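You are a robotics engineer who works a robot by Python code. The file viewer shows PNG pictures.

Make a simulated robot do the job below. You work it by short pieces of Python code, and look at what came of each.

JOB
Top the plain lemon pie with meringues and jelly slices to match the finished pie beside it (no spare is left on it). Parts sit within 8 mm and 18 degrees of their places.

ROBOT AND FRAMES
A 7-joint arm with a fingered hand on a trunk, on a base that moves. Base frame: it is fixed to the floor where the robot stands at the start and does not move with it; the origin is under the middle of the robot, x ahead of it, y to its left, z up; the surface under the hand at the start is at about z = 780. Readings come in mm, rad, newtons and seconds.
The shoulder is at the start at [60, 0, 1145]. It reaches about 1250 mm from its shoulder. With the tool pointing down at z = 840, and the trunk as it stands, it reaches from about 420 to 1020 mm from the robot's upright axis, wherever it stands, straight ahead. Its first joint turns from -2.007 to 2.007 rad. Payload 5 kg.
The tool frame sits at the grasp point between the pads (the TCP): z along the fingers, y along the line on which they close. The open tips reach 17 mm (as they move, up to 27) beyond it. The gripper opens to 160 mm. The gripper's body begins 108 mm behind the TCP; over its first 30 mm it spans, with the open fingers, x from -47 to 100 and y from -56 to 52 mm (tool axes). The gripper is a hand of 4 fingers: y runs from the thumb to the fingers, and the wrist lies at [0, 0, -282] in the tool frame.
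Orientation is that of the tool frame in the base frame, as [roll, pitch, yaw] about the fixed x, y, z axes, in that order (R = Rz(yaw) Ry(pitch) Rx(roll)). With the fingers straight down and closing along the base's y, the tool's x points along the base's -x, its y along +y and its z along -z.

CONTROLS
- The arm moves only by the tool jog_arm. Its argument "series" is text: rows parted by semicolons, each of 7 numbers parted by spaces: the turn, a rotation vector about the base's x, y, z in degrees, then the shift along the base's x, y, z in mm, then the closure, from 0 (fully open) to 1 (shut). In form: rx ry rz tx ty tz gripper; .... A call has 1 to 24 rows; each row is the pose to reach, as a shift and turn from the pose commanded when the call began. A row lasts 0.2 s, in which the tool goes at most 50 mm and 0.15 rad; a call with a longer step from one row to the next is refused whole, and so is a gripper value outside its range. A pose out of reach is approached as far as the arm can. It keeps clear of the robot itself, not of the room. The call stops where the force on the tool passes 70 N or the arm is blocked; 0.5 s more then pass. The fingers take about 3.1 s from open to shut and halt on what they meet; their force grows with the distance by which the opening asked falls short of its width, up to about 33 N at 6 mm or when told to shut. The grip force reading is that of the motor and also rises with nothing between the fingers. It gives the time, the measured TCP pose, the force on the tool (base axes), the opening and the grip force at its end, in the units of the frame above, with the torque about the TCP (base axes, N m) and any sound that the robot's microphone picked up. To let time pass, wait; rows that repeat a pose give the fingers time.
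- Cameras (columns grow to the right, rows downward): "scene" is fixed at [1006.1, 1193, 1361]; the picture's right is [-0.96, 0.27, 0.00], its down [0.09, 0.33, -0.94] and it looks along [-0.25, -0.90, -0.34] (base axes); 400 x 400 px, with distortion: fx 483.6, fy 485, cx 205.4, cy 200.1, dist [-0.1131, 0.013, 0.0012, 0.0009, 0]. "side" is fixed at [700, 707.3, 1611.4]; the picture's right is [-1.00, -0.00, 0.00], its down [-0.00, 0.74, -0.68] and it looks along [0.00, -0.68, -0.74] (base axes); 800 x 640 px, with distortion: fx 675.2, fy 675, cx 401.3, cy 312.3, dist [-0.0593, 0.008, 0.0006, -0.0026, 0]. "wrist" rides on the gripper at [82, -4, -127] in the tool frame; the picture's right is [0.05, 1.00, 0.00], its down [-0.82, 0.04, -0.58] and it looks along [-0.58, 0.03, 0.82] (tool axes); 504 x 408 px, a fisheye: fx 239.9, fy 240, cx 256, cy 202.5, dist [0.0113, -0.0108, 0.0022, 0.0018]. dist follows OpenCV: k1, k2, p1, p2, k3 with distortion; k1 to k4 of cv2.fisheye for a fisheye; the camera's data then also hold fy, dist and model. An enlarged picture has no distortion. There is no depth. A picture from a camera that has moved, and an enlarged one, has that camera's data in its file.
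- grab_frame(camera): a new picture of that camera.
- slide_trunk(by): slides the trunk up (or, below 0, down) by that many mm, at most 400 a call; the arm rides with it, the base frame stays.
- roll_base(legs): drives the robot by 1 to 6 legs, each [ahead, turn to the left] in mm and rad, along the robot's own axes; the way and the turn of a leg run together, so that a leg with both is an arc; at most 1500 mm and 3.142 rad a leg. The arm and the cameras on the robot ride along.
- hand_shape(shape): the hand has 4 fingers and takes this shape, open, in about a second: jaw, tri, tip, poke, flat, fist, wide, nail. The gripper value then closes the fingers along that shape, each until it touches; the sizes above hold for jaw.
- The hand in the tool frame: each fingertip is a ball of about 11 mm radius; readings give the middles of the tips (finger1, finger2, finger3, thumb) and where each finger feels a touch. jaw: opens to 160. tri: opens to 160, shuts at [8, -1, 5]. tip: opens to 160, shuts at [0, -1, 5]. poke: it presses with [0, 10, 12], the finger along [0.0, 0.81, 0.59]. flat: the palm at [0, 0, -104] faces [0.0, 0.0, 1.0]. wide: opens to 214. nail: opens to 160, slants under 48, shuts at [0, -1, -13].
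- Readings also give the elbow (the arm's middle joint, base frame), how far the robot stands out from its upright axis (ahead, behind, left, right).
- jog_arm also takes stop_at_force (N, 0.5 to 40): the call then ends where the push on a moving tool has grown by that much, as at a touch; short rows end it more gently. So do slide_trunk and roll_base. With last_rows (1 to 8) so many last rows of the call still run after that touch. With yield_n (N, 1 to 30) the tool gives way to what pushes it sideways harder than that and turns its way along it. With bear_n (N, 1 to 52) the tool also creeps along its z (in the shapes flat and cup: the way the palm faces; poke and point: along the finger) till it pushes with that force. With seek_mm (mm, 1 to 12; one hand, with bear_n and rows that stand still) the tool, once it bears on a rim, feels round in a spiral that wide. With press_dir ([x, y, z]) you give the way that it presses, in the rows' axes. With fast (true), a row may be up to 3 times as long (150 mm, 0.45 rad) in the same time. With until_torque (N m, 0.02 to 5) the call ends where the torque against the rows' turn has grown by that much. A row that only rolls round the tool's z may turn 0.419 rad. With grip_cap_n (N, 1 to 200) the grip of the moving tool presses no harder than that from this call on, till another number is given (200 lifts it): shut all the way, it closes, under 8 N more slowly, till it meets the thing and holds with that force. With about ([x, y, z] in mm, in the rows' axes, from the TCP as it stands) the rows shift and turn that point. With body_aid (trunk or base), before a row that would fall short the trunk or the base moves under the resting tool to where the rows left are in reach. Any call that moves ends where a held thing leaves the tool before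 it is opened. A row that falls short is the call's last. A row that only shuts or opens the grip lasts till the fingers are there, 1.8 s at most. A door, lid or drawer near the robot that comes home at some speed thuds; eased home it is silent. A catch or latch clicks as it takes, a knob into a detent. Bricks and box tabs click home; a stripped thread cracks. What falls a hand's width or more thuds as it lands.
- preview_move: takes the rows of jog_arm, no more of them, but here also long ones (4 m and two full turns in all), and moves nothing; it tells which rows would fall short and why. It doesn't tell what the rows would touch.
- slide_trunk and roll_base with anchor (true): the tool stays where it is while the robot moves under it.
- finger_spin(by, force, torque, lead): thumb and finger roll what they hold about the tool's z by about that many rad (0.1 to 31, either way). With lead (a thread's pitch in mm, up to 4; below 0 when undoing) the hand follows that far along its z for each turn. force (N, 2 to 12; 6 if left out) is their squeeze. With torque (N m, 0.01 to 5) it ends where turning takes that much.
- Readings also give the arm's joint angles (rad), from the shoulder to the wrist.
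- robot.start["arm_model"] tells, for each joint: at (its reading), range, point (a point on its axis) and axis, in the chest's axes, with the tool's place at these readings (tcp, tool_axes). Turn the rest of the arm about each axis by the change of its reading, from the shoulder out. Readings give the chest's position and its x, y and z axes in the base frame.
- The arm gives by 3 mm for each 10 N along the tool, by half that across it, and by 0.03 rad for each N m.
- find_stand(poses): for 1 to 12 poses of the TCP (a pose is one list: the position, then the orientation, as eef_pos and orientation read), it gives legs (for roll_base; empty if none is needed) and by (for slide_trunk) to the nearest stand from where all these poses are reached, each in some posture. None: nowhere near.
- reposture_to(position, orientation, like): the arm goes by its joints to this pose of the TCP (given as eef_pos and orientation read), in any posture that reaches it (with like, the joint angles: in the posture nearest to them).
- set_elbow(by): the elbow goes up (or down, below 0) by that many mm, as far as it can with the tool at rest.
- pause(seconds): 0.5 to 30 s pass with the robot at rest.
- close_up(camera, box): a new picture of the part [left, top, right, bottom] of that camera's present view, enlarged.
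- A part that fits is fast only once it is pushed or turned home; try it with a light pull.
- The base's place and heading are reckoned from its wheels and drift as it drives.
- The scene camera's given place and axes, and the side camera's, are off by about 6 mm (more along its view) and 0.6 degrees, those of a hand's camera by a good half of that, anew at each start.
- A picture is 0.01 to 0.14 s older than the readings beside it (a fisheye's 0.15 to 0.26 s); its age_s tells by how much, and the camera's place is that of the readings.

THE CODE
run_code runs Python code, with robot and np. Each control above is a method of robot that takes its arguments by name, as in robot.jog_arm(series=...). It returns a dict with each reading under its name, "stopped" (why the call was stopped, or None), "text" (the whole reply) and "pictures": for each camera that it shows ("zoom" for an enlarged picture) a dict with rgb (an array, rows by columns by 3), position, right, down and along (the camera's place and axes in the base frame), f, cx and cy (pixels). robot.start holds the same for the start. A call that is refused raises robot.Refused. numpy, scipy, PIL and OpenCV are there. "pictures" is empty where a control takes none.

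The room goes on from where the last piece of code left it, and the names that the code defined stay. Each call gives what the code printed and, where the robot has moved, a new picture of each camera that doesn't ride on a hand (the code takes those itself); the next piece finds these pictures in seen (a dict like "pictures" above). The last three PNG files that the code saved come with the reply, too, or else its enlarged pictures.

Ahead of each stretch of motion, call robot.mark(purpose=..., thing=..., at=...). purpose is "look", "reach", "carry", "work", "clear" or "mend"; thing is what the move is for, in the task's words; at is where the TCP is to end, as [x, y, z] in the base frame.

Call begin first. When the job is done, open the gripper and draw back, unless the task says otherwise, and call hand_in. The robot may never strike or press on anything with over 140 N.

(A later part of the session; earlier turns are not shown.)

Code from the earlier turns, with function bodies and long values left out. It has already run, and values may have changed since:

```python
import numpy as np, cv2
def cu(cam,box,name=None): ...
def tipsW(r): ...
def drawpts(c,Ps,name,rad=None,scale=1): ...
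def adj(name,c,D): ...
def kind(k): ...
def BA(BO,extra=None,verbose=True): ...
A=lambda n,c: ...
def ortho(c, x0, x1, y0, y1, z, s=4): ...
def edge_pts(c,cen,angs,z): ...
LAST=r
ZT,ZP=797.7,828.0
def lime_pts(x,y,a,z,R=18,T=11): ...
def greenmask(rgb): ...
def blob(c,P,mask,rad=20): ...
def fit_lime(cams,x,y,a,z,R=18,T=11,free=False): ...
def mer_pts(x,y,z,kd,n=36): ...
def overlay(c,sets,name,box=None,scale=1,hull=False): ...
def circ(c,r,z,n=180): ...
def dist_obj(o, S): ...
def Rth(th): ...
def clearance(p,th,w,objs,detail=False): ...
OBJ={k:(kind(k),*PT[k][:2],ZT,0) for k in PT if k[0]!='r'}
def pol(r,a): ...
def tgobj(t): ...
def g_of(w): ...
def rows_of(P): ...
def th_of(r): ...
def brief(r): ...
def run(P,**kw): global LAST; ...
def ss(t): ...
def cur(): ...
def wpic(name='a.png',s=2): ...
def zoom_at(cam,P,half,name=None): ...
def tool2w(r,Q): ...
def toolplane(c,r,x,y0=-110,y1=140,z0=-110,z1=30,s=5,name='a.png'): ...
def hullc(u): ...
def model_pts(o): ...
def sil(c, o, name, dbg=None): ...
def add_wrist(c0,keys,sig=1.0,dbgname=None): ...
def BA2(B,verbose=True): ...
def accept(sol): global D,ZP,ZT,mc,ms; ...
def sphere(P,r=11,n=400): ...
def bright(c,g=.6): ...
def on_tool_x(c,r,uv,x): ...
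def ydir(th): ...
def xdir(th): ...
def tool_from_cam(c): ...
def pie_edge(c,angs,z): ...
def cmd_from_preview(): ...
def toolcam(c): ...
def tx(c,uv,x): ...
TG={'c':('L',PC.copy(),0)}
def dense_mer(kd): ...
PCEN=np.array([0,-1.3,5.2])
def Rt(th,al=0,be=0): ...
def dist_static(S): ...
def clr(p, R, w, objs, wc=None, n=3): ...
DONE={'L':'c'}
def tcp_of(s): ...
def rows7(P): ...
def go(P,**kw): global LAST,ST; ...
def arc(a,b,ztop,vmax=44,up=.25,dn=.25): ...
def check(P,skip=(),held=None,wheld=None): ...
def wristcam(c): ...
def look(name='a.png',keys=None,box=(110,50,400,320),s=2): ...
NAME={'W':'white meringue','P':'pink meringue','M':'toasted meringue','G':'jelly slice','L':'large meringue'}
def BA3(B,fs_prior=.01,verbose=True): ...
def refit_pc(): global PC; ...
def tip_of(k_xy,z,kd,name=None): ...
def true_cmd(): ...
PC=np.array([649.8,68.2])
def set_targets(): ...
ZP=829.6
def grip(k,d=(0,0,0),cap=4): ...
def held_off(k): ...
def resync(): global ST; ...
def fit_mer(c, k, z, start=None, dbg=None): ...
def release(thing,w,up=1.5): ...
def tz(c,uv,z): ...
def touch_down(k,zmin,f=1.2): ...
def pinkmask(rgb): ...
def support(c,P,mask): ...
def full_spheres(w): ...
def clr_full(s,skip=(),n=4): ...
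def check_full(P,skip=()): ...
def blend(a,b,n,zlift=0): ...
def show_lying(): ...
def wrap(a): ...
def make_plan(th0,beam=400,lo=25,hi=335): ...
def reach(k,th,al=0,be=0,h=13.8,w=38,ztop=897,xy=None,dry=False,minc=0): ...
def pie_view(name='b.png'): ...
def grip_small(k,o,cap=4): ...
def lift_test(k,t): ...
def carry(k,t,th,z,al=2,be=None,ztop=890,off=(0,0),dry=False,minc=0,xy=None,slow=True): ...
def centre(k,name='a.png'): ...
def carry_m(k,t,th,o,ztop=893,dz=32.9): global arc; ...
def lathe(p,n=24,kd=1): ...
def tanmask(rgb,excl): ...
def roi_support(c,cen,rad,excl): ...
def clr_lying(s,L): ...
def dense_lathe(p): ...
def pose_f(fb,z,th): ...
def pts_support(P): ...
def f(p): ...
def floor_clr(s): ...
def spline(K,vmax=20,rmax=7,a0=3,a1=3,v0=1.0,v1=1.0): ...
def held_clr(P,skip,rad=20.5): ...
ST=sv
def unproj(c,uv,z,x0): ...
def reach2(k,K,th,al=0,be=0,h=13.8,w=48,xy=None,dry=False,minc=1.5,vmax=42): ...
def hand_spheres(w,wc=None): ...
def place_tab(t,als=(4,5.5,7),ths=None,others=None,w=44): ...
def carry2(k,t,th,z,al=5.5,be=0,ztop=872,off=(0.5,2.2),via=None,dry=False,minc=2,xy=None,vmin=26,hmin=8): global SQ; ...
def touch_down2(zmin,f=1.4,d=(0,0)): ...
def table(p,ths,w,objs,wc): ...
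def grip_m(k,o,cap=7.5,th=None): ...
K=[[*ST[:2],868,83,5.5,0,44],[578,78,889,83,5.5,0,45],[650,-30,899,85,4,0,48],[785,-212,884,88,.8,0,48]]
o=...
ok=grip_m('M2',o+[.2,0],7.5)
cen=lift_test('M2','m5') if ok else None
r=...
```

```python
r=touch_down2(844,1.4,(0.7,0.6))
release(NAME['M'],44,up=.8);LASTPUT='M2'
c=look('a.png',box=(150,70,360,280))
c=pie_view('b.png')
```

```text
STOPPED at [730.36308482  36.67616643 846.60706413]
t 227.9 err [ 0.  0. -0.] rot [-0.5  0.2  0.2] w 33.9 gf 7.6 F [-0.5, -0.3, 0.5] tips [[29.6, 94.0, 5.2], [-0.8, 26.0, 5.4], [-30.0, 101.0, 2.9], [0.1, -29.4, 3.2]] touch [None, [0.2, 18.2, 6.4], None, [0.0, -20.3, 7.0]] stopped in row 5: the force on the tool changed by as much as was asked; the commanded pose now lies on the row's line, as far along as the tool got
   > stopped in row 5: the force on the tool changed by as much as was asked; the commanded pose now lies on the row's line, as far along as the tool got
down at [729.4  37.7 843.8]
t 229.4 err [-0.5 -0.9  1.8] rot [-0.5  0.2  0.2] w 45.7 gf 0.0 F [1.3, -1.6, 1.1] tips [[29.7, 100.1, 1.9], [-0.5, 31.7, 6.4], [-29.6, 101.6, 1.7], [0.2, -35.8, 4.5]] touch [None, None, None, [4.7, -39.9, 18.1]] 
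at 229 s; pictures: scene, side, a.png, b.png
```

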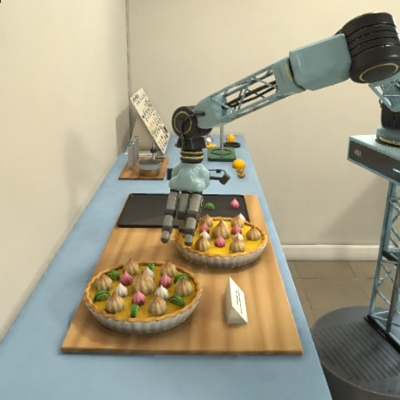

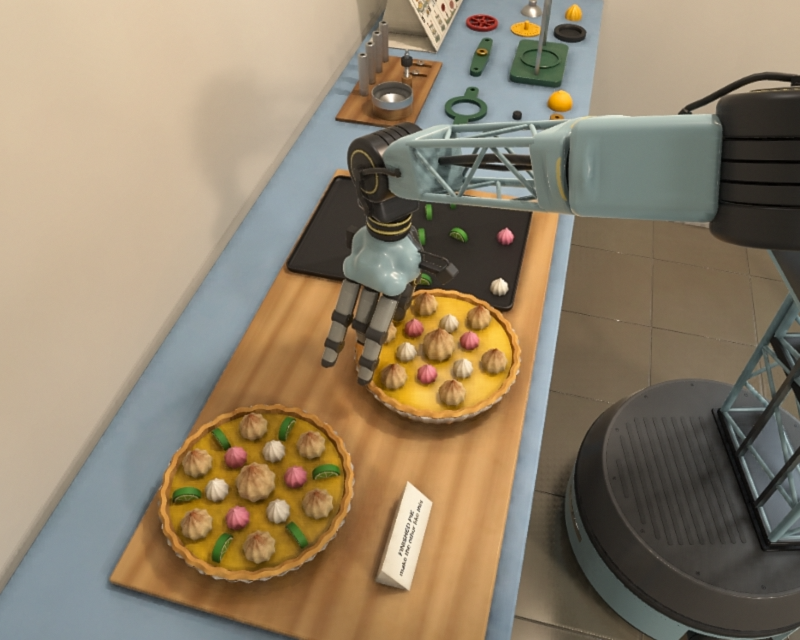

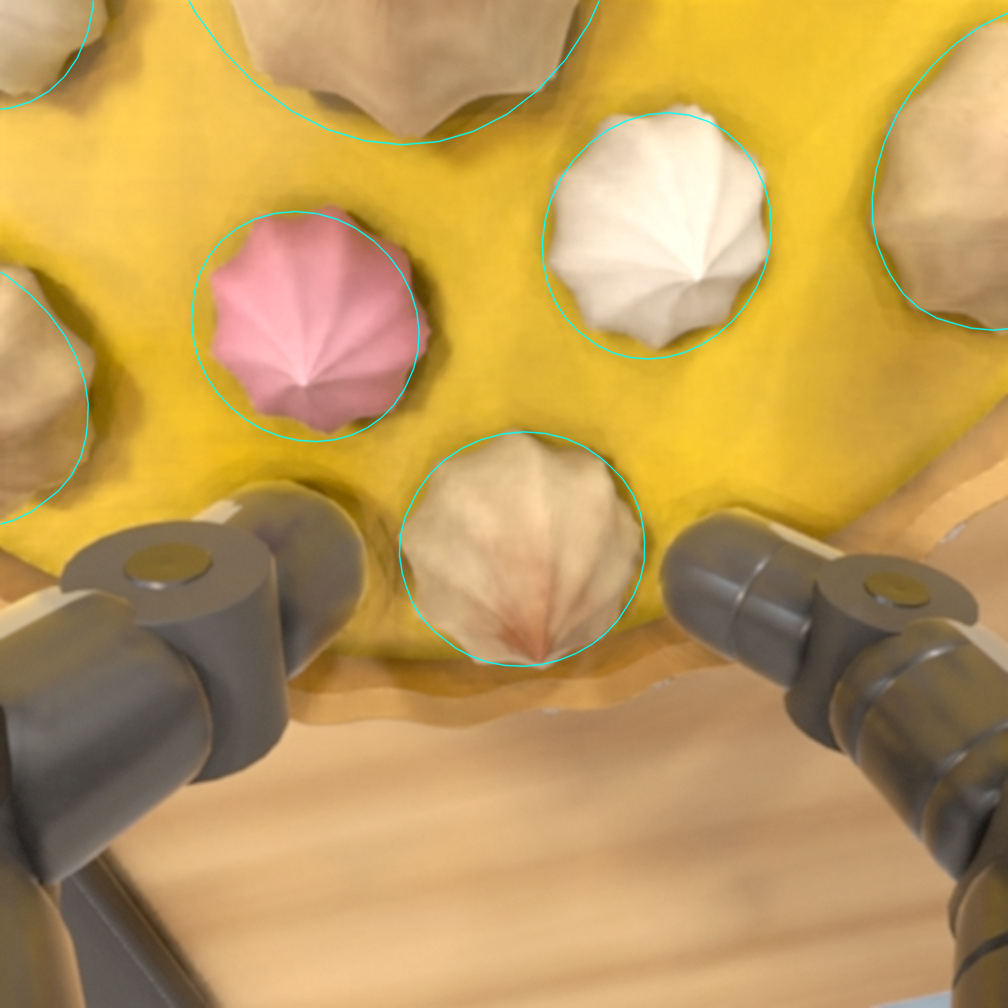

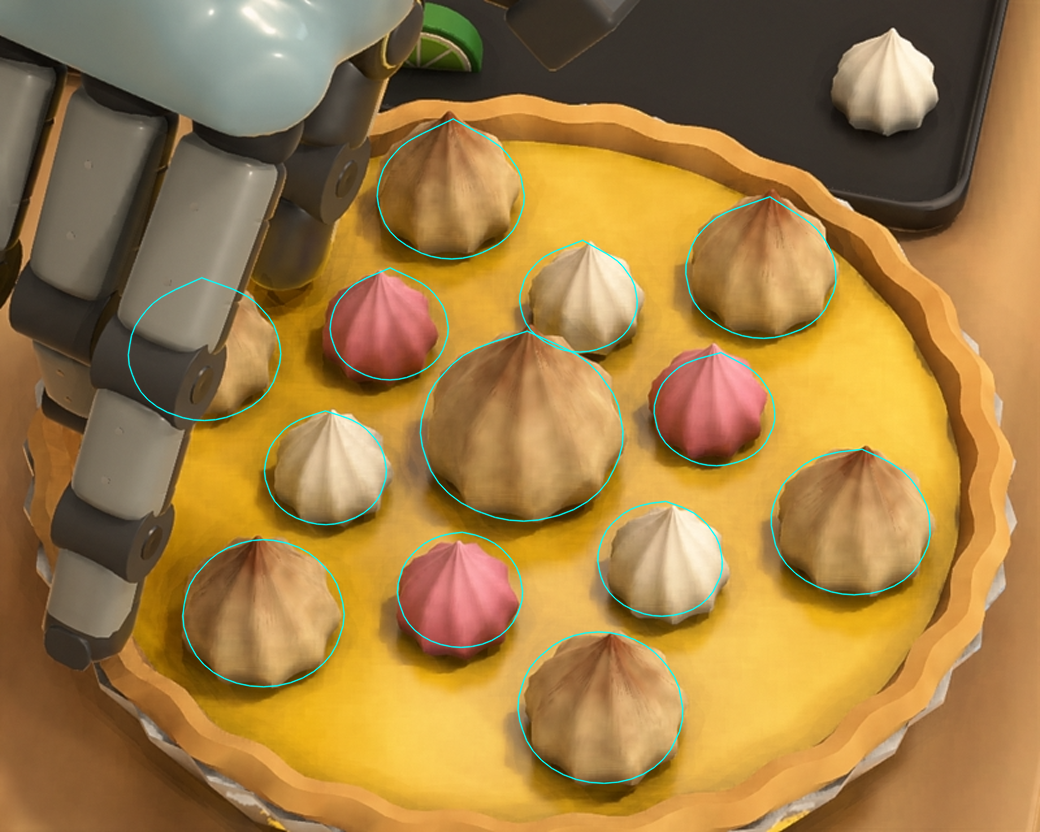

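```python
OBJ['M6']=(1,633.6,152.6,ZP,0)
SQ=True
def slice_pose(t,th,u,be,al=4,rc=90,h=15.4,lat=0):
    # pinch pose at which the slice's outer bottom corner touches the filling
    a=TG[t][2];sg=1 if abs((th-a-90+180)%360-180)<90 else -1;b=np.radians(be)
    out=17.7-u;dr=out*np.cos(b)-h*np.sin(b);dz=h*np.cos(b)+out*np.sin(b)
    od=-sg*xdir(th);cen=PC+rc*ydir(a)+lat*ydir(th)
    p=cen+od*(17.7-dr)-(h*np.sin(np.radians(al))*0)*ydir(th)
    return np.r_[p,ZP+dz,th,al,sg*be,13],sg
pobj={k:o for k,o in OBJ.items() if k in DONE}
for u in(0,2,4):
  for be in(0,8,14,20):
    row=[]
    for t,th in(('g0',100.3),('g1',160.3),('g2',220.3),('g3',100.3),('g4',160.3),('g5',40.3)):
        s,sg=slice_pose(t,th,u,be);c=clr(s[:3],Rt(*s[3:6]),15,pobj,9,1)[0];row.append(c)
    print(u,be,round(s[2]-ZP,1),row)
```

```text
0 0 15.4 [(-2.7, 'M2', 7), (-2.7, 'M4', 7), (-3.4, 'M6', 7), (-2.6, 'M5', 7), (-2.6, 'M3', 7), (-3.2, 'M3', 7)]
0 8 17.7 [(0.5, 'M2', 7), (0.5, 'M4', 7), (-0.4, 'M6', 7), (0.4, 'M5', 7), (0.4, 'M3', 7), (-0.2, 'M3', 7)]
0 14 19.2 [(2.5, 'M2', 6), (2.5, 'M4', 6), (1.6, 'M6', 6), (2.5, 'M5', 6), (2.5, 'M3', 6), (1.8, 'M3', 6)]
0 20 20.5 [(4.3, 'M2', 6), (4.3, 'M4', 6), (3.5, 'M6', 6), (4.3, 'M5', 6), (4.3, 'M3', 6), (3.6, 'M3', 6)]
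2 0 15.4 [(-1.6, 'M2', 7), (-1.6, 'M4', 7), (-2.4, 'M6', 7), (-1.5, 'M5', 7), (-1.5, 'M3', 7), (-2.2, 'M3', 7)]
2 8 17.4 [(1.5, 'M2', 7), (1.5, 'M4', 7), (0.6, 'M6', 7), (1.4, 'M5', 7), (1.3, 'M3', 7), (0.7, 'M3', 7)]
2 14 18.7 [(3.4, 'M2', 6), (3.4, 'M4', 6), (2.5, 'M6', 6), (3.4, 'M5', 6), (3.4, 'M3', 6), (2.7, 'M3', 6)]
2 20 19.8 [(5.1, 'static', 6), (5.1, 'static', 6), (4.3, 'M6', 6), (5.1, 'static', 6), (5.1, 'M3', 6), (4.4, 'M3', 6)]
4 0 15.4 [(-0.3, 'M2', 7), (-0.3, 'M4', 7), (-1.2, 'M6', 7), (-0.4, 'M5', 7), (-0.4, 'M3', 7), (-1.1, 'M3', 7)]
4 8 17.2 [(2.6, 'M2', 7), (2.6, 'M4', 7), (1.7, 'M6', 7), (2.5, 'M5', 7), (2.4, 'M3', 7), (1.7, 'M3', 7)]
4 14 18.3 [(4.4, 'static', 6), (4.4, 'static', 6), (3.6, 'M6', 6), (4.4, 'static', 6), (4.4, 'M3', 6), (3.7, 'M3', 6)]
4 20 19.2 [(3.2, 'static', 6), (3.2, 'static', 6), (3.2, 'static', 6), (3.2, 'static', 6), (3.2, 'static', 6), (3.2, 'static', 6)]
at 229 s; pictures: none, as the robot has not moved
```

```python
GS=['G1','G2','G3','G4','G5','G6']
OBJ['G6']=('G',670.4,-107.8,ZT,-11)
for k in GS:
    o=OBJ[k]
    for th in [x for x in(o[4]-90,o[4]+90,o[4]+270) if 25<x<335]:
        for sg in(1,-1):
            p=np.r_[np.array(o[1:3])-sg*2*xdir(th),ZT+15.4]
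            print(k,round(th),sg,clr(p,Rt(th,4),19,{j:v for j,v in OBJ.items() if j!=k},9,4))
```

```text
G1 135 1 [(1.0, 'static', 6), (7.5, 'G2', 1), (11.8, 'G3', 24), (12.3, 'G5', 15)]
G1 135 -1 [(-1.5, 'static', 6), (9.8, 'G2', 1), (11.7, 'G3', 24), (12.0, 'G5', 15)]
G1 315 1 [(0.4, 'static', 0), (8.6, 'G2', 7), (29.7, 'G3', 10), (70.7, 'G4', 10)]
G1 315 -1 [(2.8, 'static', 0), (6.3, 'G2', 7), (32.4, 'G3', 10), (67.6, 'G4', 10)]
G2 181 1 [(5.4, 'static', 24), (15.7, 'G3', 2), (26.7, 'G1', 6), (33.5, 'P2', 15)]
G2 181 -1 [(4.3, 'static', 24), (13.0, 'G3', 2), (22.9, 'G1', 6), (36.6, 'P2', 15)]
G3 177 1 [(6.8, 'static', 0), (13.8, 'G2', 8), (24.0, 'G1', 10), (45.5, 'P2', 27)]
G3 177 -1 [(3.6, 'static', 0), (16.6, 'G2', 8), (22.6, 'G1', 10), (49.4, 'P2', 27)]
G4 182 1 [(15.0, 'G5', 3), (24.1, 'P2', 21), (44.5, 'G2', 0), (50.0, 'G3', 24)]
G4 182 -1 [(14.8, 'G5', 3), (22.5, 'P2', 21), (40.6, 'G2', 0), (46.6, 'G3', 24)]
G5 52 1 [(13.1, 'G6', 12), (30.8, 'G4', 28), (38.0, 'static', 18), (50.2, 'G3', 9)]
G5 52 -1 [(14.1, 'G6', 12), (32.3, 'G4', 28), (36.9, 'static', 18), (47.0, 'P2', 8)]
G5 232 1 [(8.9, 'static', 24), (25.7, 'G3', 25), (35.4, 'G4', 9), (38.5, 'P2', 28)]
G5 232 -1 [(7.9, 'static', 24), (22.6, 'G3', 24), (32.0, 'G4', 9), (41.0, 'P2', 28)]
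G6 79 1 [(-11.8, 'static', 28), (-10.4, 'M3', 14), (-4.3, 'P1', 18), (2.0, 'M2', 21)]
G6 79 -1 [(-11.8, 'static', 28), (-11.7, 'M3', 14), (-1.3, 'P1', 18), (2.0, 'M2', 21)]
G6 259 1 [(-2.3, 'static', 11), (1.0, 'G4', 30), (11.7, 'M3', 11), (12.1, 'G5', 15)]
G6 259 -1 [(-1.5, 'static', 11), (3.5, 'G4', 30), (13.6, 'M3', 11), (14.1, 'G5', 15)]
at 229 s; pictures: none, as the robot has not moved
```

```python
SQ=True
def slice_xy(k,th,sg,u=2.5): return np.array(OBJ[k][1:3])-sg*u*xdir(th)
K=[[*ST[:2],866,58,5.5,0,44],[722,18,887,58,5.3,0,42],[672,-80,893,55,4.6,0,26],[612,-195,872,52,4,0,20]]
r=reach2('G5',K,51.7,al=4,h=17,w=20,xy=slice_xy('G5',51.7,-1),minc=1,vmax=44)
def see_slice(k,name='a.png',z=ZT):
    cw=wristcam(cu('wrist',(190,130,330,270)));c=A('wrist',cw);o=OBJ[k]
    p,e=fit_lime([c],o[1],o[2],np.radians(o[4]),z,17.7,10)
    pp,R=tcp_of(ST);TT=pp+np.array(LAST['fingertips'])@R.T
    overlay(bright(c,.7),[lime_pts(p[0],p[1],np.radians(p[2]),z,17.7,10),sphere(TT[1],10.5),sphere(TT[3],12)],name,None,2,True)
    d=p[:2]-ST[:2];print(k,p.round(1),round(e,2),'in tool x,y',round(d@xdir(ST[3]),1),round(d@ydir(ST[3]),1),'turn',round((p[2]-ST[3])%180-90,1));return p,c
if r:
    p,c=see_slice('G5')
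    H=hand_spheres(20);S=ST[:3]+(H[:12,:3]-PCEN)@Rt(*ST[3:6]).T
    cs=zoom_at('side',ST[:3],53);overlay(bright(A('side',cs),.7),[sphere(s,h[3]) for s,h in zip(S,H)],'b.png',None,1.2,True)
```

```text
rows 15 least clearance (2.8, 'M2', 0, 0)
whole hand (16.0, 'M2', 0)
t 232.9 err [ 1.2 -0.4  0.3] rot [-0.1  0.2  0.3] w 19.4 gf 0.1 F [-0.5, -0.3, -0.2] tips [[30.1, 121.6, -12.0], [-0.1, 20.0, 7.4], [-29.7, 123.9, -13.5], [-0.1, -22.9, 3.6]] touch None 
joints [-0.422, 1.155, -1.141, 2.033, -1.744, -1.072, 0.75] elbow [498.6, 152.3, 1333.5]
G5 [ 598.4 -221.7  -36.5] 0.25 in tool x,y -0.6 1.1 turn 1.8
at 233 s; pictures: scene, side, a.png, b.png
```

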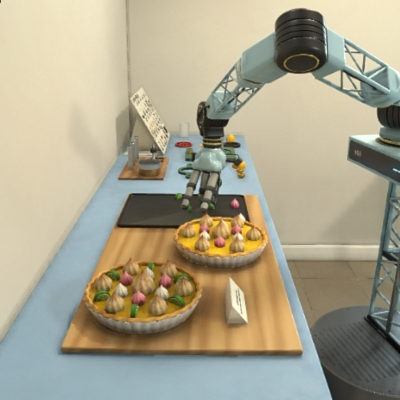

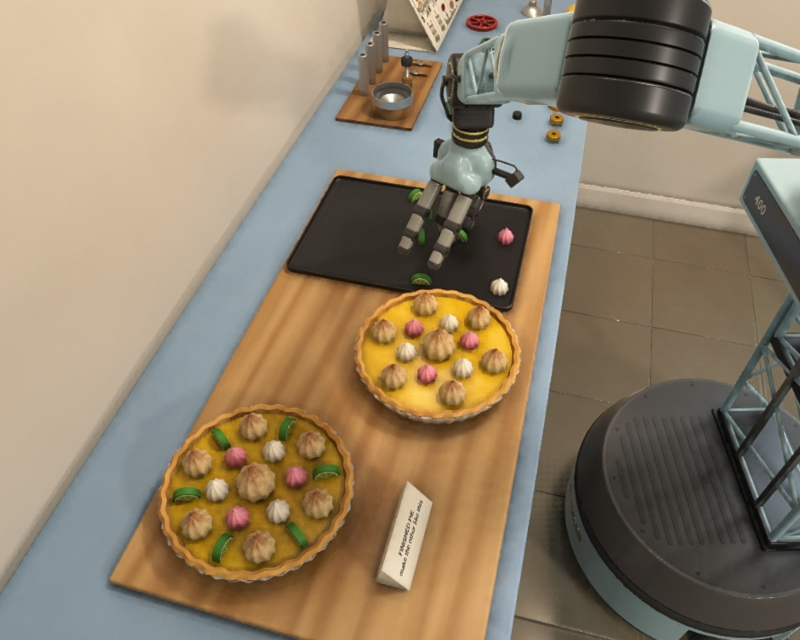

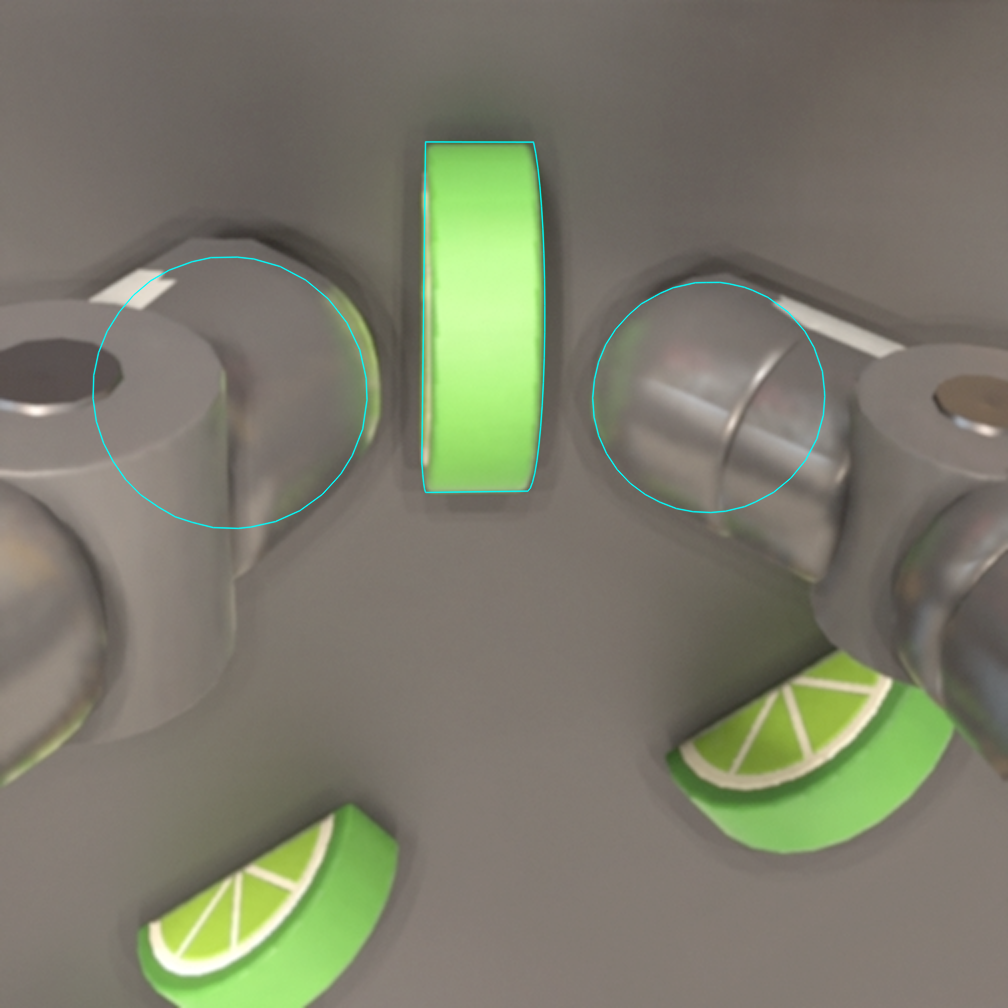

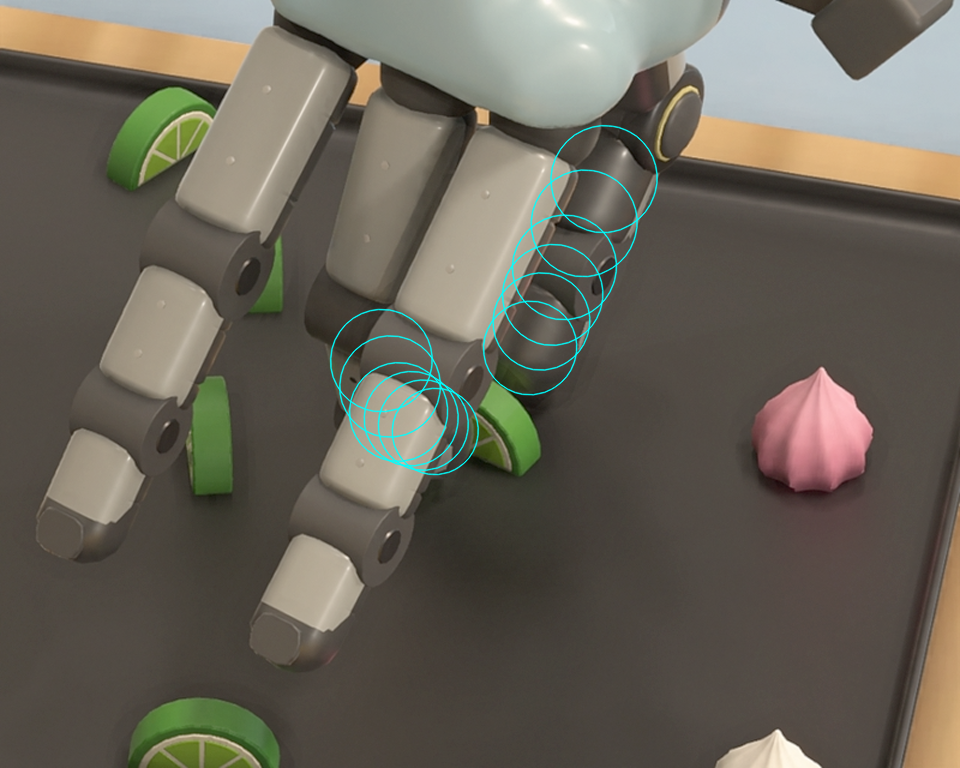

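```python
def grip_g(k,o=(0,0),cap=6.5,dth=0,dmax=4.4):
    a=ST.copy();a[:2]+=o[0]*xdir(ST[3])+o[1]*ydir(ST[3]);a[3]+=dth
    t=LAST.get('touch');on=t is not None and any(t[i] is not None and t[i][2]>15 for i in(1,3))
    if not on:
        r=go([np.r_[a[:2],a[2]-d,a[3:]] for d in np.arange(.8,dmax+.01,.9)],stop_at_force=1.5)
        if r['stopped']: ST[:2]=a[:2];ST[:3]+=true_cmd()
        a=ST.copy()
    q=a.copy();q[6]=1.5;q[2]+=max(0,LAST['ft_force'][2]-1)*.3
    r=go([q,q,q],grip_cap_n=cap);print(ST[:3].round(1),'height',round(ST[2]-ZT,1))
    t=r.get('touch');ok=t is not None and t[1] is not None and t[3] is not None and 4<r['width']<12 and r['grasp_force']>cap*.6
    print('held' if ok else 'NOT HELD');return ok
def lift_g(k,t):
    a=ST.copy();robot.mark(purpose='carry',thing=NAME[k[0]],at=[*TG[t][1].round(1),850])
    r=go([a+[0,0,d,0,0,0,0] for d in(.5,1.2,2.5,5)])
    if r['stopped']: resync();return False
    t=r.get('touch');return t is not None and t[1] is not None and t[3] is not None
ok=grip_g('G5',(0,0),6.5,dth=1.5)
if ok: ok=lift_g('G5','g3')
p,c=see_slice('G5',z=ZT+5)
```

```text
STOPPED at [ 599.33395475 -223.35773542  813.52407072]
t 234.4 err [ 0.  0. -0.] rot [-0.1  0.1  0. ] w 19.7 gf 0.1 F [-0.7, 0.0, 1.1] tips [[30.1, 121.6, -12.0], [0.0, 21.6, 5.9], [-30.0, 123.8, -14.9], [-0.1, -22.9, 3.6]] touch [None, None, None, [0.1, -24.5, 19.1]] stopped in row 5: the force on the tool changed by as much as was asked; the commanded pose now lies on the row's line, as far along as the tool got
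   > stopped in row 5: the force on the tool changed by as much as was asked; the commanded pose now lies on the row's line, as far along as the tool got
t 236.3 err [ 2.2 -0.8  0.4] rot [-0.1  0.1  0. ] w 5.9 gf 6.2 F [-0.04, -0.07, 0.33] tips [[30.4, 107.8, -2.1], [-0.8, 13.3, 5.9], [-29.7, 101.0, 1.9], [-0.8, -16.3, 3.9]] touch [None, [-0.2, 5.1, 6.0], None, [0.3, -5.0, 4.8]] 
[ 597.2 -222.5  812.9] height 14.5
held
t 237.4 err [ 0.6 -1.7 -1. ] rot [-0.2 -0.   0. ] w 5.9 gf 5.9 F [-0.1, 0.7, -0.2] tips [[30.1, 105.7, -0.6], [-0.8, 13.3, 5.9], [-29.7, 93.6, 4.0], [-0.8, -16.3, 3.9]] touch [None, [-0.2, 5.1, 5.0], None, [0.3, -4.4, 5.3]] 
G5 [ 597.5 -222.   -36.3] 0.43 in tool x,y 0.0 0.6 turn 0.5
at 237 s; pictures: scene, side, a.png
```

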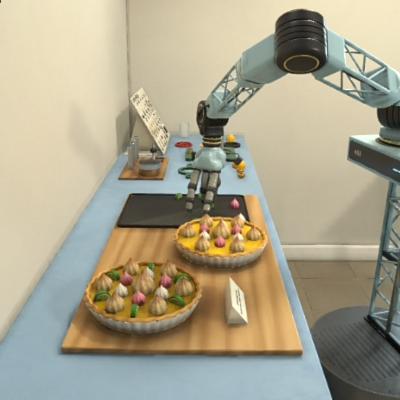

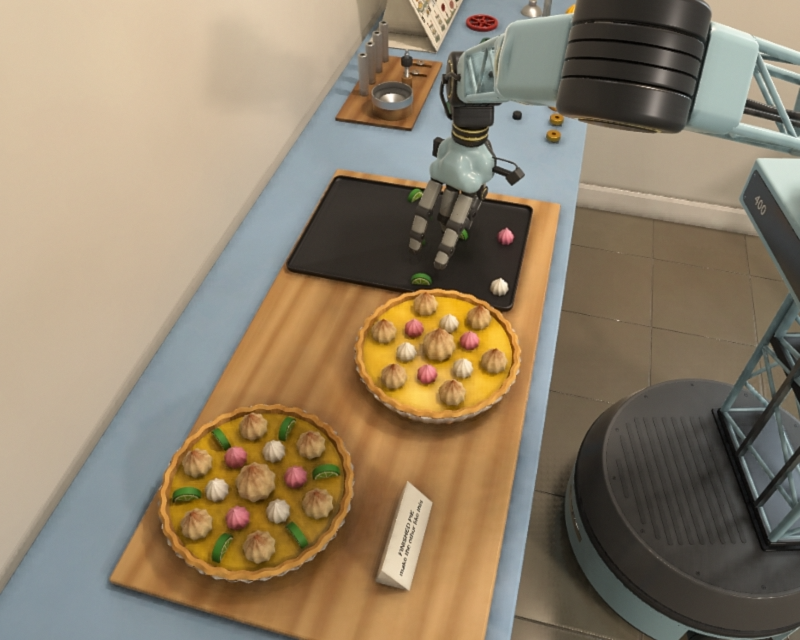

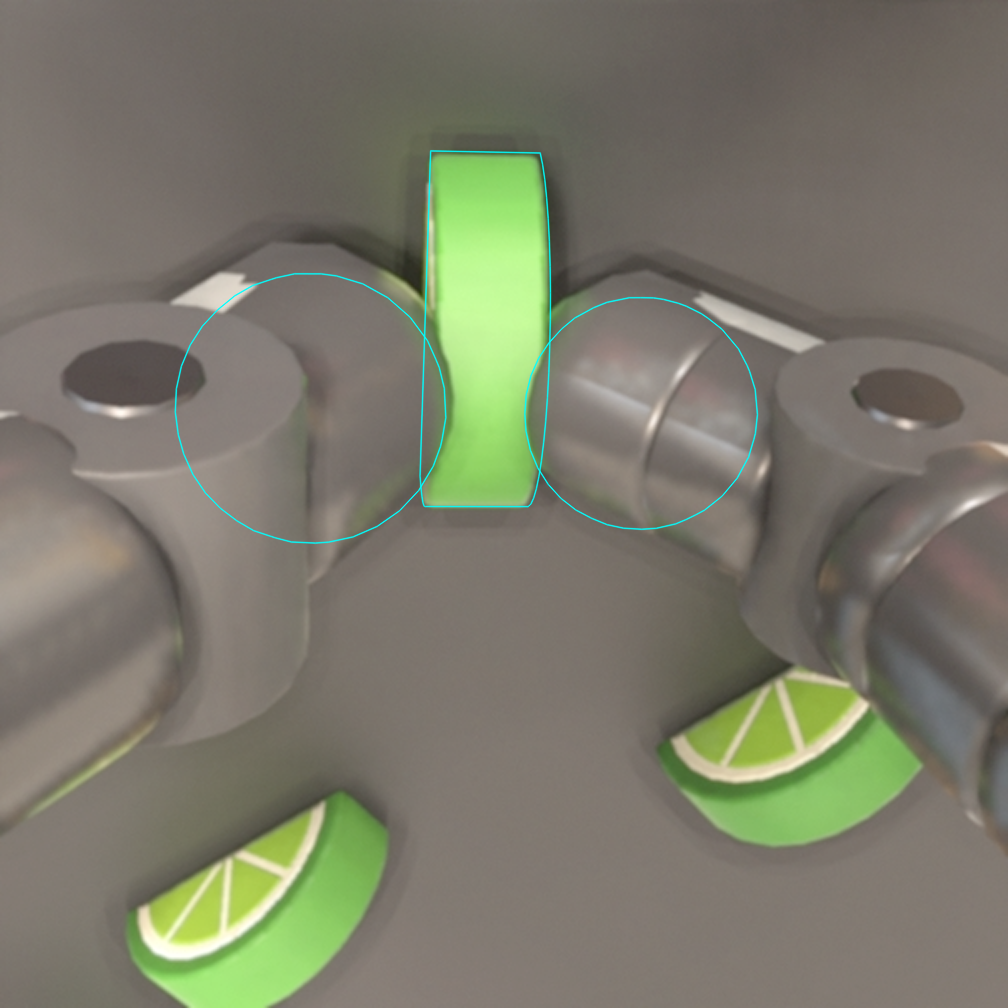

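```python
def plan_place(k,t,th,u,be=15,al=4,h=15.2,lat=0,rc=89.8):
    s,sg=slice_pose(t,th,u,be,al,rc,h,lat)
    print(s.round(1),sg,clr(s[:3],Rt(*s[3:6]),14,{j:o for j,o in OBJ.items() if j!=k},7,4),clr_full(s,[k],2),'nail',round(floor_clr(s)[0]-(ZP-ZT),1));return s
for th in(100.3,97.3,95): s=plan_place('G5','g3',th,2.2)
s=plan_place('G5','g3',97.3,2.2)
r=carry2('G5','g3',s[3],s[2]+4.5,al=4,be=s[5],ztop=890,off=(0,0),xy=s[:2],via=[(563,-50,888)],dry=True)
```

```text
[554.9  51.  848.3 100.3   4.  -15.   13. ] -1 [(3.9, 'M5', 6), (5.0, 'M1', 1), (6.1, 'static', 6), (24.0, 'P3', 6)] [(4.3, 'M5', 6), (5.2, 'M1', 1)] nail 1.8
[554.8  51.3 848.3  97.3   4.  -15.   13. ] -1 [(4.0, 'M1', 1), (4.8, 'M5', 6), (5.4, 'static', 6), (24.7, 'P3', 6)] [(4.2, 'M1', 1), (5.1, 'M5', 6)] nail 1.8
[554.8  51.6 848.3  95.    4.  -15.   13. ] -1 [(3.3, 'M1', 1), (4.8, 'static', 6), (5.5, 'M5', 6), (25.3, 'P3', 6)] [(3.5, 'M1', 1), (5.0, 'static', 6)] nail 1.8
[554.8  51.3 848.3  97.3   4.  -15.   13. ] -1 [(4.0, 'M1', 1), (4.8, 'M5', 6), (5.4, 'static', 6), (24.7, 'P3', 6)] [(4.2, 'M1', 1), (5.1, 'M5', 6)] nail 1.8
rows 19 least clearance (7.9, 'M1', 1, 18)
speed 26.0 held part clears by (12.0, 'M5')
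not run every row is in reach
[[ 597. -222.  822.   53.    4.    0.    2.]
 [ 597. -222.  831.   53.    4.    0.    2.]
 [ 597. -220.  844.   53.    4.   -0.    2.]
 [ 595. -213.  860.   54.    4.   -0.    2.]
 [ 592. -199.  876.   56.    4.   -1.    2.]
 [ 588. -175.  881.   60.    4.   -2.    2.]
 [ 582. -151.  884.   64.    4.   -4.    2.]
 [ 577. -127.  885.   68.    4.   -5.    2.]
 [ 572. -103.  886.   72.    4.   -7.    2.]
 [ 567.  -79.  887.   77.    4.   -8.    2.]
 [ 563.  -54.  888.   81.    4.  -10.    2.]
 [ 561.  -30.  888.   86.    4.  -11.    2.]
 [ 559.   -5.  889.   90.    4.  -13.    2.]
 [ 558.   18.  889.   94.    4.  -14.    2.]
 [ 556.   36.  883.   96.    4.  -15.    2.]
 [ 555.   46.  873.   97.    4.  -15.    2.]
 [ 555.   50.  863.   97.    4.  -15.    2.]
 [ 555.   51.  856.   97.    4.  -15.    2.]
 [ 555.   51.  853.   97.    4.  -15.    2.]]
at 237 s; pictures: scene, side
```

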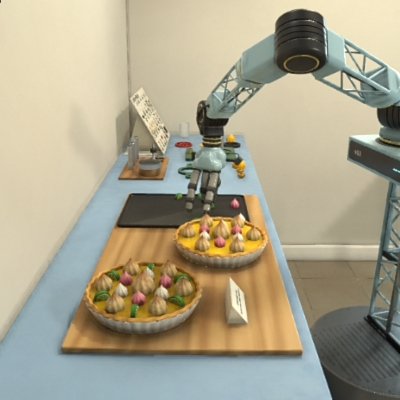

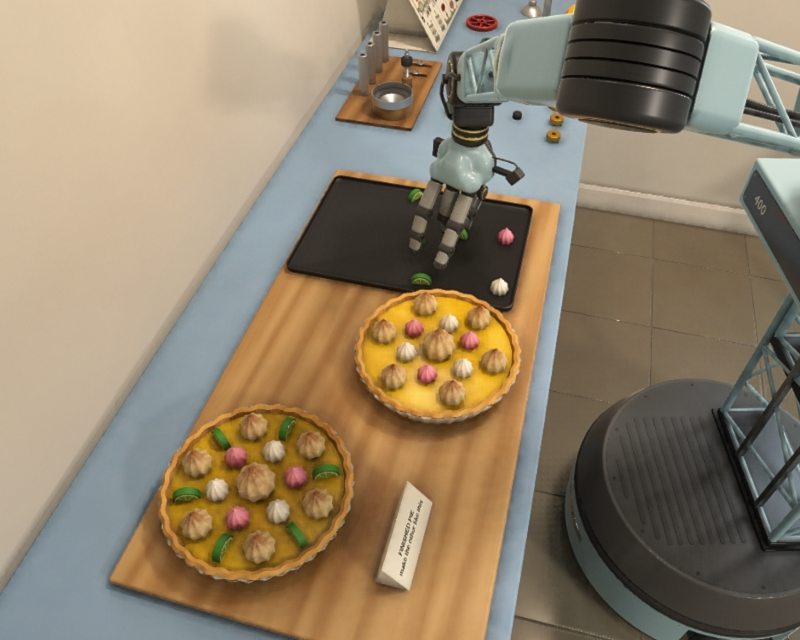

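```python
s=plan_place('G5','g3',99,2.2)
r=carry2('G5','g3',s[3],s[2]+4.5,al=4,be=s[5],ztop=891,off=(0,0),xy=s[:2],via=[(561,-50,889)],minc=5)
c=look('a.png',box=(170,100,350,280))
cs=zoom_at('side',ST[:3],53);overlay(bright(A('side',cs),.7),[model_pts(OBJ[k]) for k in DONE],'b.png',None,1.2,True)
print(LAST['joint angles'])
```

```text
[554.9  51.1 848.3  99.    4.  -15.   13. ] -1 [(4.3, 'M5', 6), (4.6, 'M1', 1), (5.8, 'static', 6), (24.3, 'P3', 6)] [(4.7, 'M5', 6), (4.8, 'M1', 1)] nail 1.8
rows 19 least clearance (8.1, 'M5', 6, 18)
speed 26.0 held part clears by (13.3, 'M5')
t 241.7 err [0.5 1.  2.1] rot [-0.1 -0.2 -0.1] w 6.0 gf 6.2 F [0.2, 0.0, 0.4] tips [[30.1, 105.7, -0.6], [-0.8, 13.3, 5.9], [-29.7, 93.6, 4.0], [0.6, -14.5, 3.4]] touch [None, [-0.3, 5.2, 6.7], None, [0.0, -5.2, 5.9]] 
[-1.014, 0.929, -1.14, 2.412, -1.414, -0.871, 0.012]
at 242 s; pictures: scene, side, a.png, b.png
```

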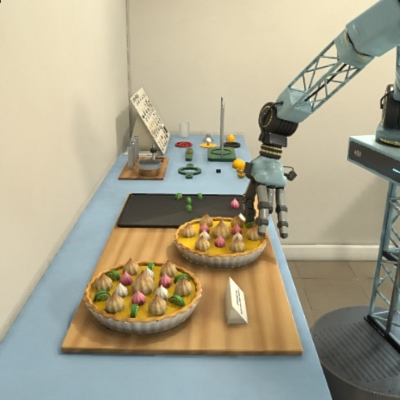

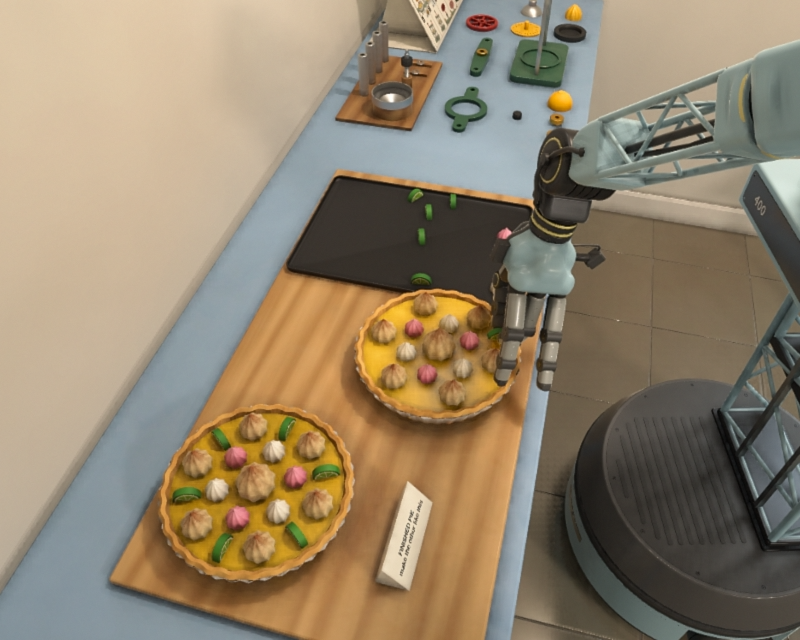

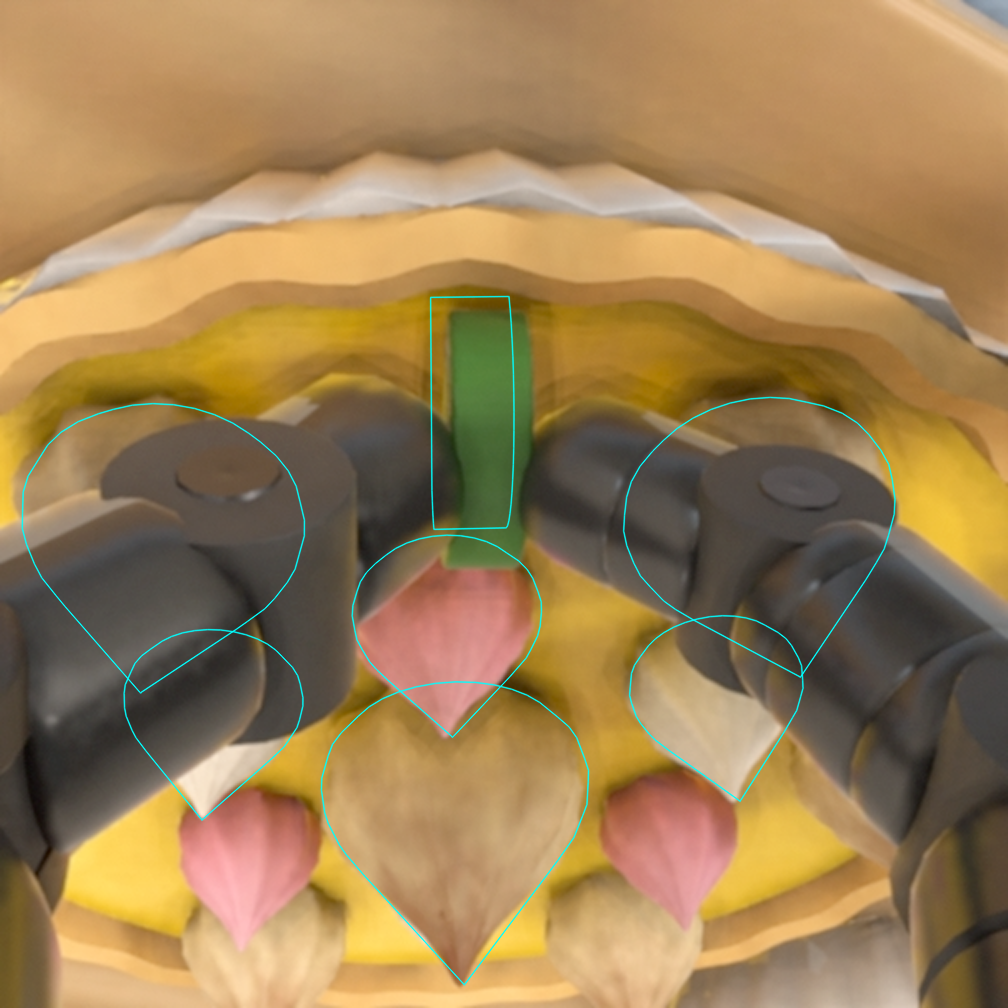

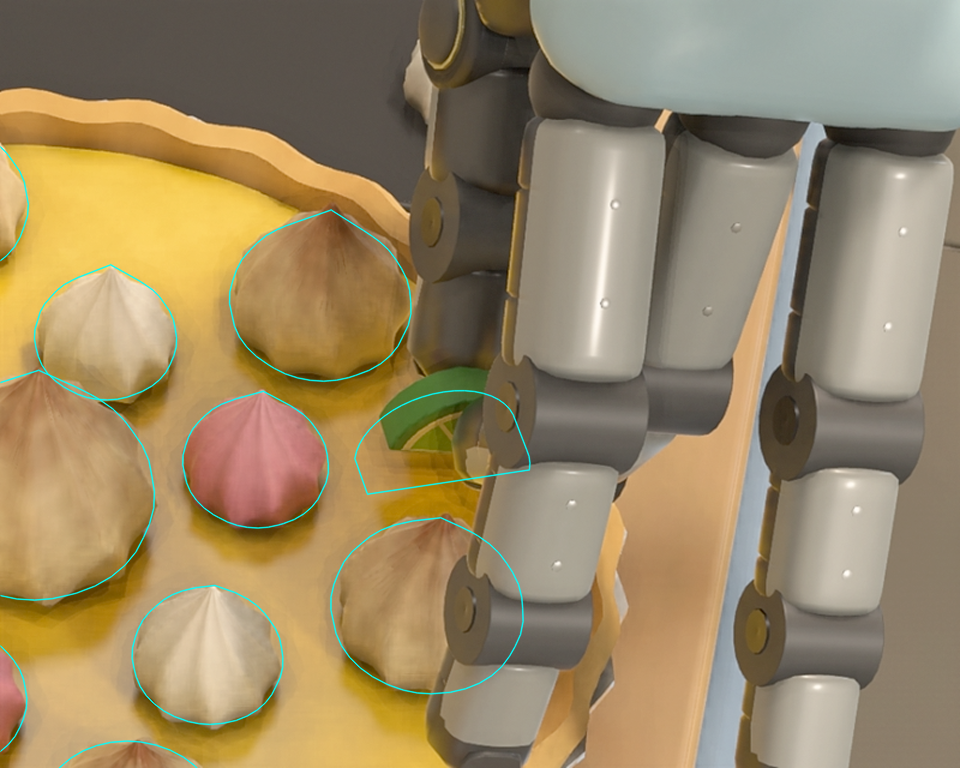

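```python
r=touch_down2(845,1.3,(-1.2,-0.8))
c=look('a.png',box=(170,100,350,280))
```

```text
STOPPED at [557.19704106  51.06843335 848.50552473]
t 243.5 err [-0.  0. -0.] rot [-0.1 -0.2 -0.1] w 6.0 gf 6.4 F [0.0, 0.2, 0.4] tips [[30.1, 105.7, -0.6], [-0.8, 13.3, 5.9], [-29.7, 93.6, 4.0], [0.6, -14.5, 3.4]] touch [None, [-0.3, 4.6, 6.8], None, [-0.5, -5.4, 5.0]] stopped in row 6: the force on the tool changed by as much as was asked; the commanded pose now lies on the row's line, as far along as the tool got
   > stopped in row 6: the force on the tool changed by as much as was asked; the commanded pose now lies on the row's line, as far along as the tool got
down at [556.5  50.1 846.5]
at 244 s; pictures: scene, side, a.png
```

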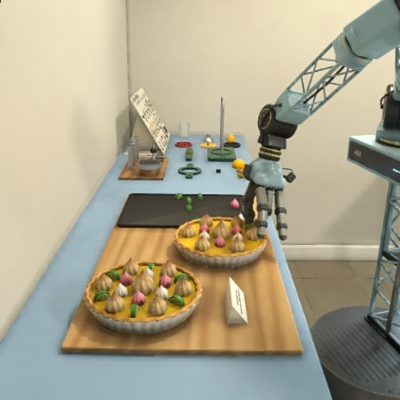

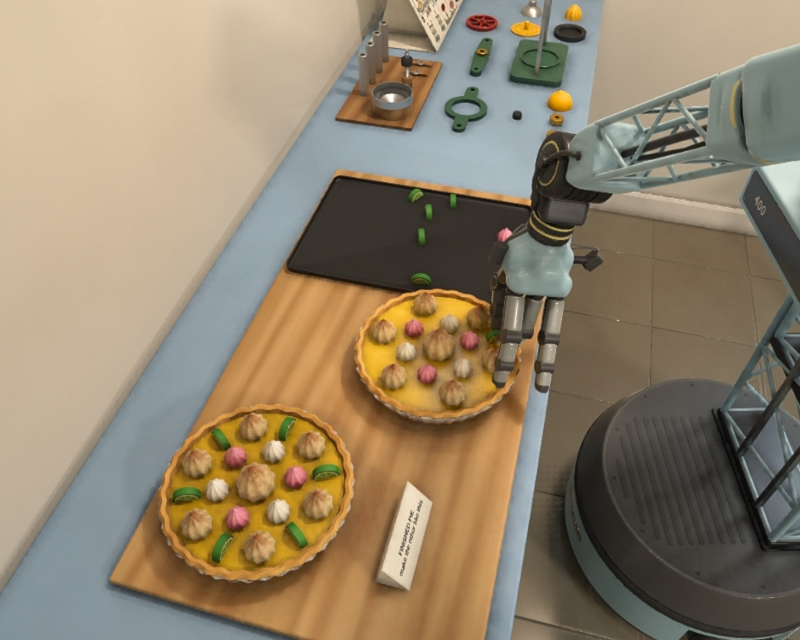

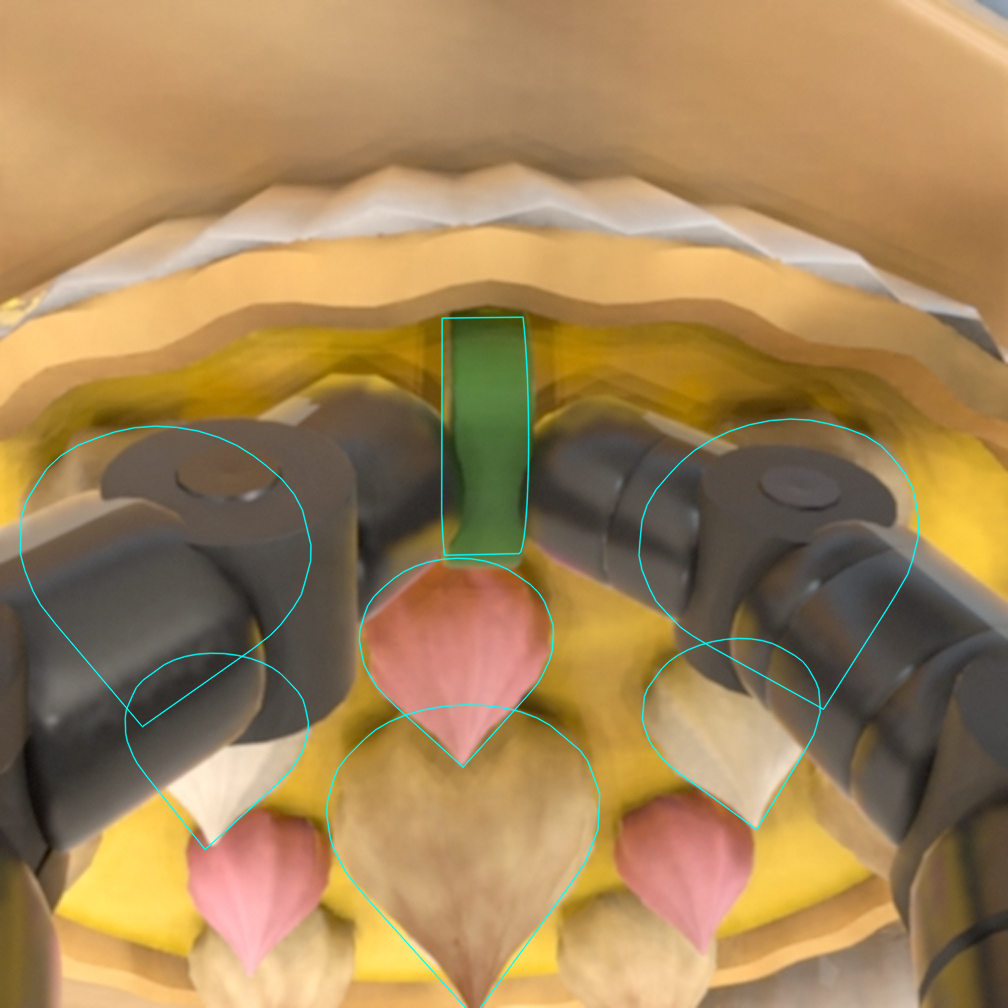

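```python
release(NAME['G'],13,up=.6);LASTPUT='G5'
c=look('a.png',box=(170,100,350,280))
cs=zoom_at('side',ST[:3],53);overlay(bright(A('side',cs),.7),[model_pts(OBJ[k]) for k in DONE],'b.png',None,1.2,True)
```

```text
t 245.4 err [0.  1.2 1.7] rot [-0.1 -0.2 -0.1] w 12.1 gf 0.1 F [-0.9, 0.4, 1.0] tips [[30.0, 119.7, -10.8], [-0.2, 17.1, 5.8], [-30.4, 122.4, -11.9], [-0.2, -18.3, 4.5]] touch None
at 245 s; pictures: scene, side, a.png, b.png
```

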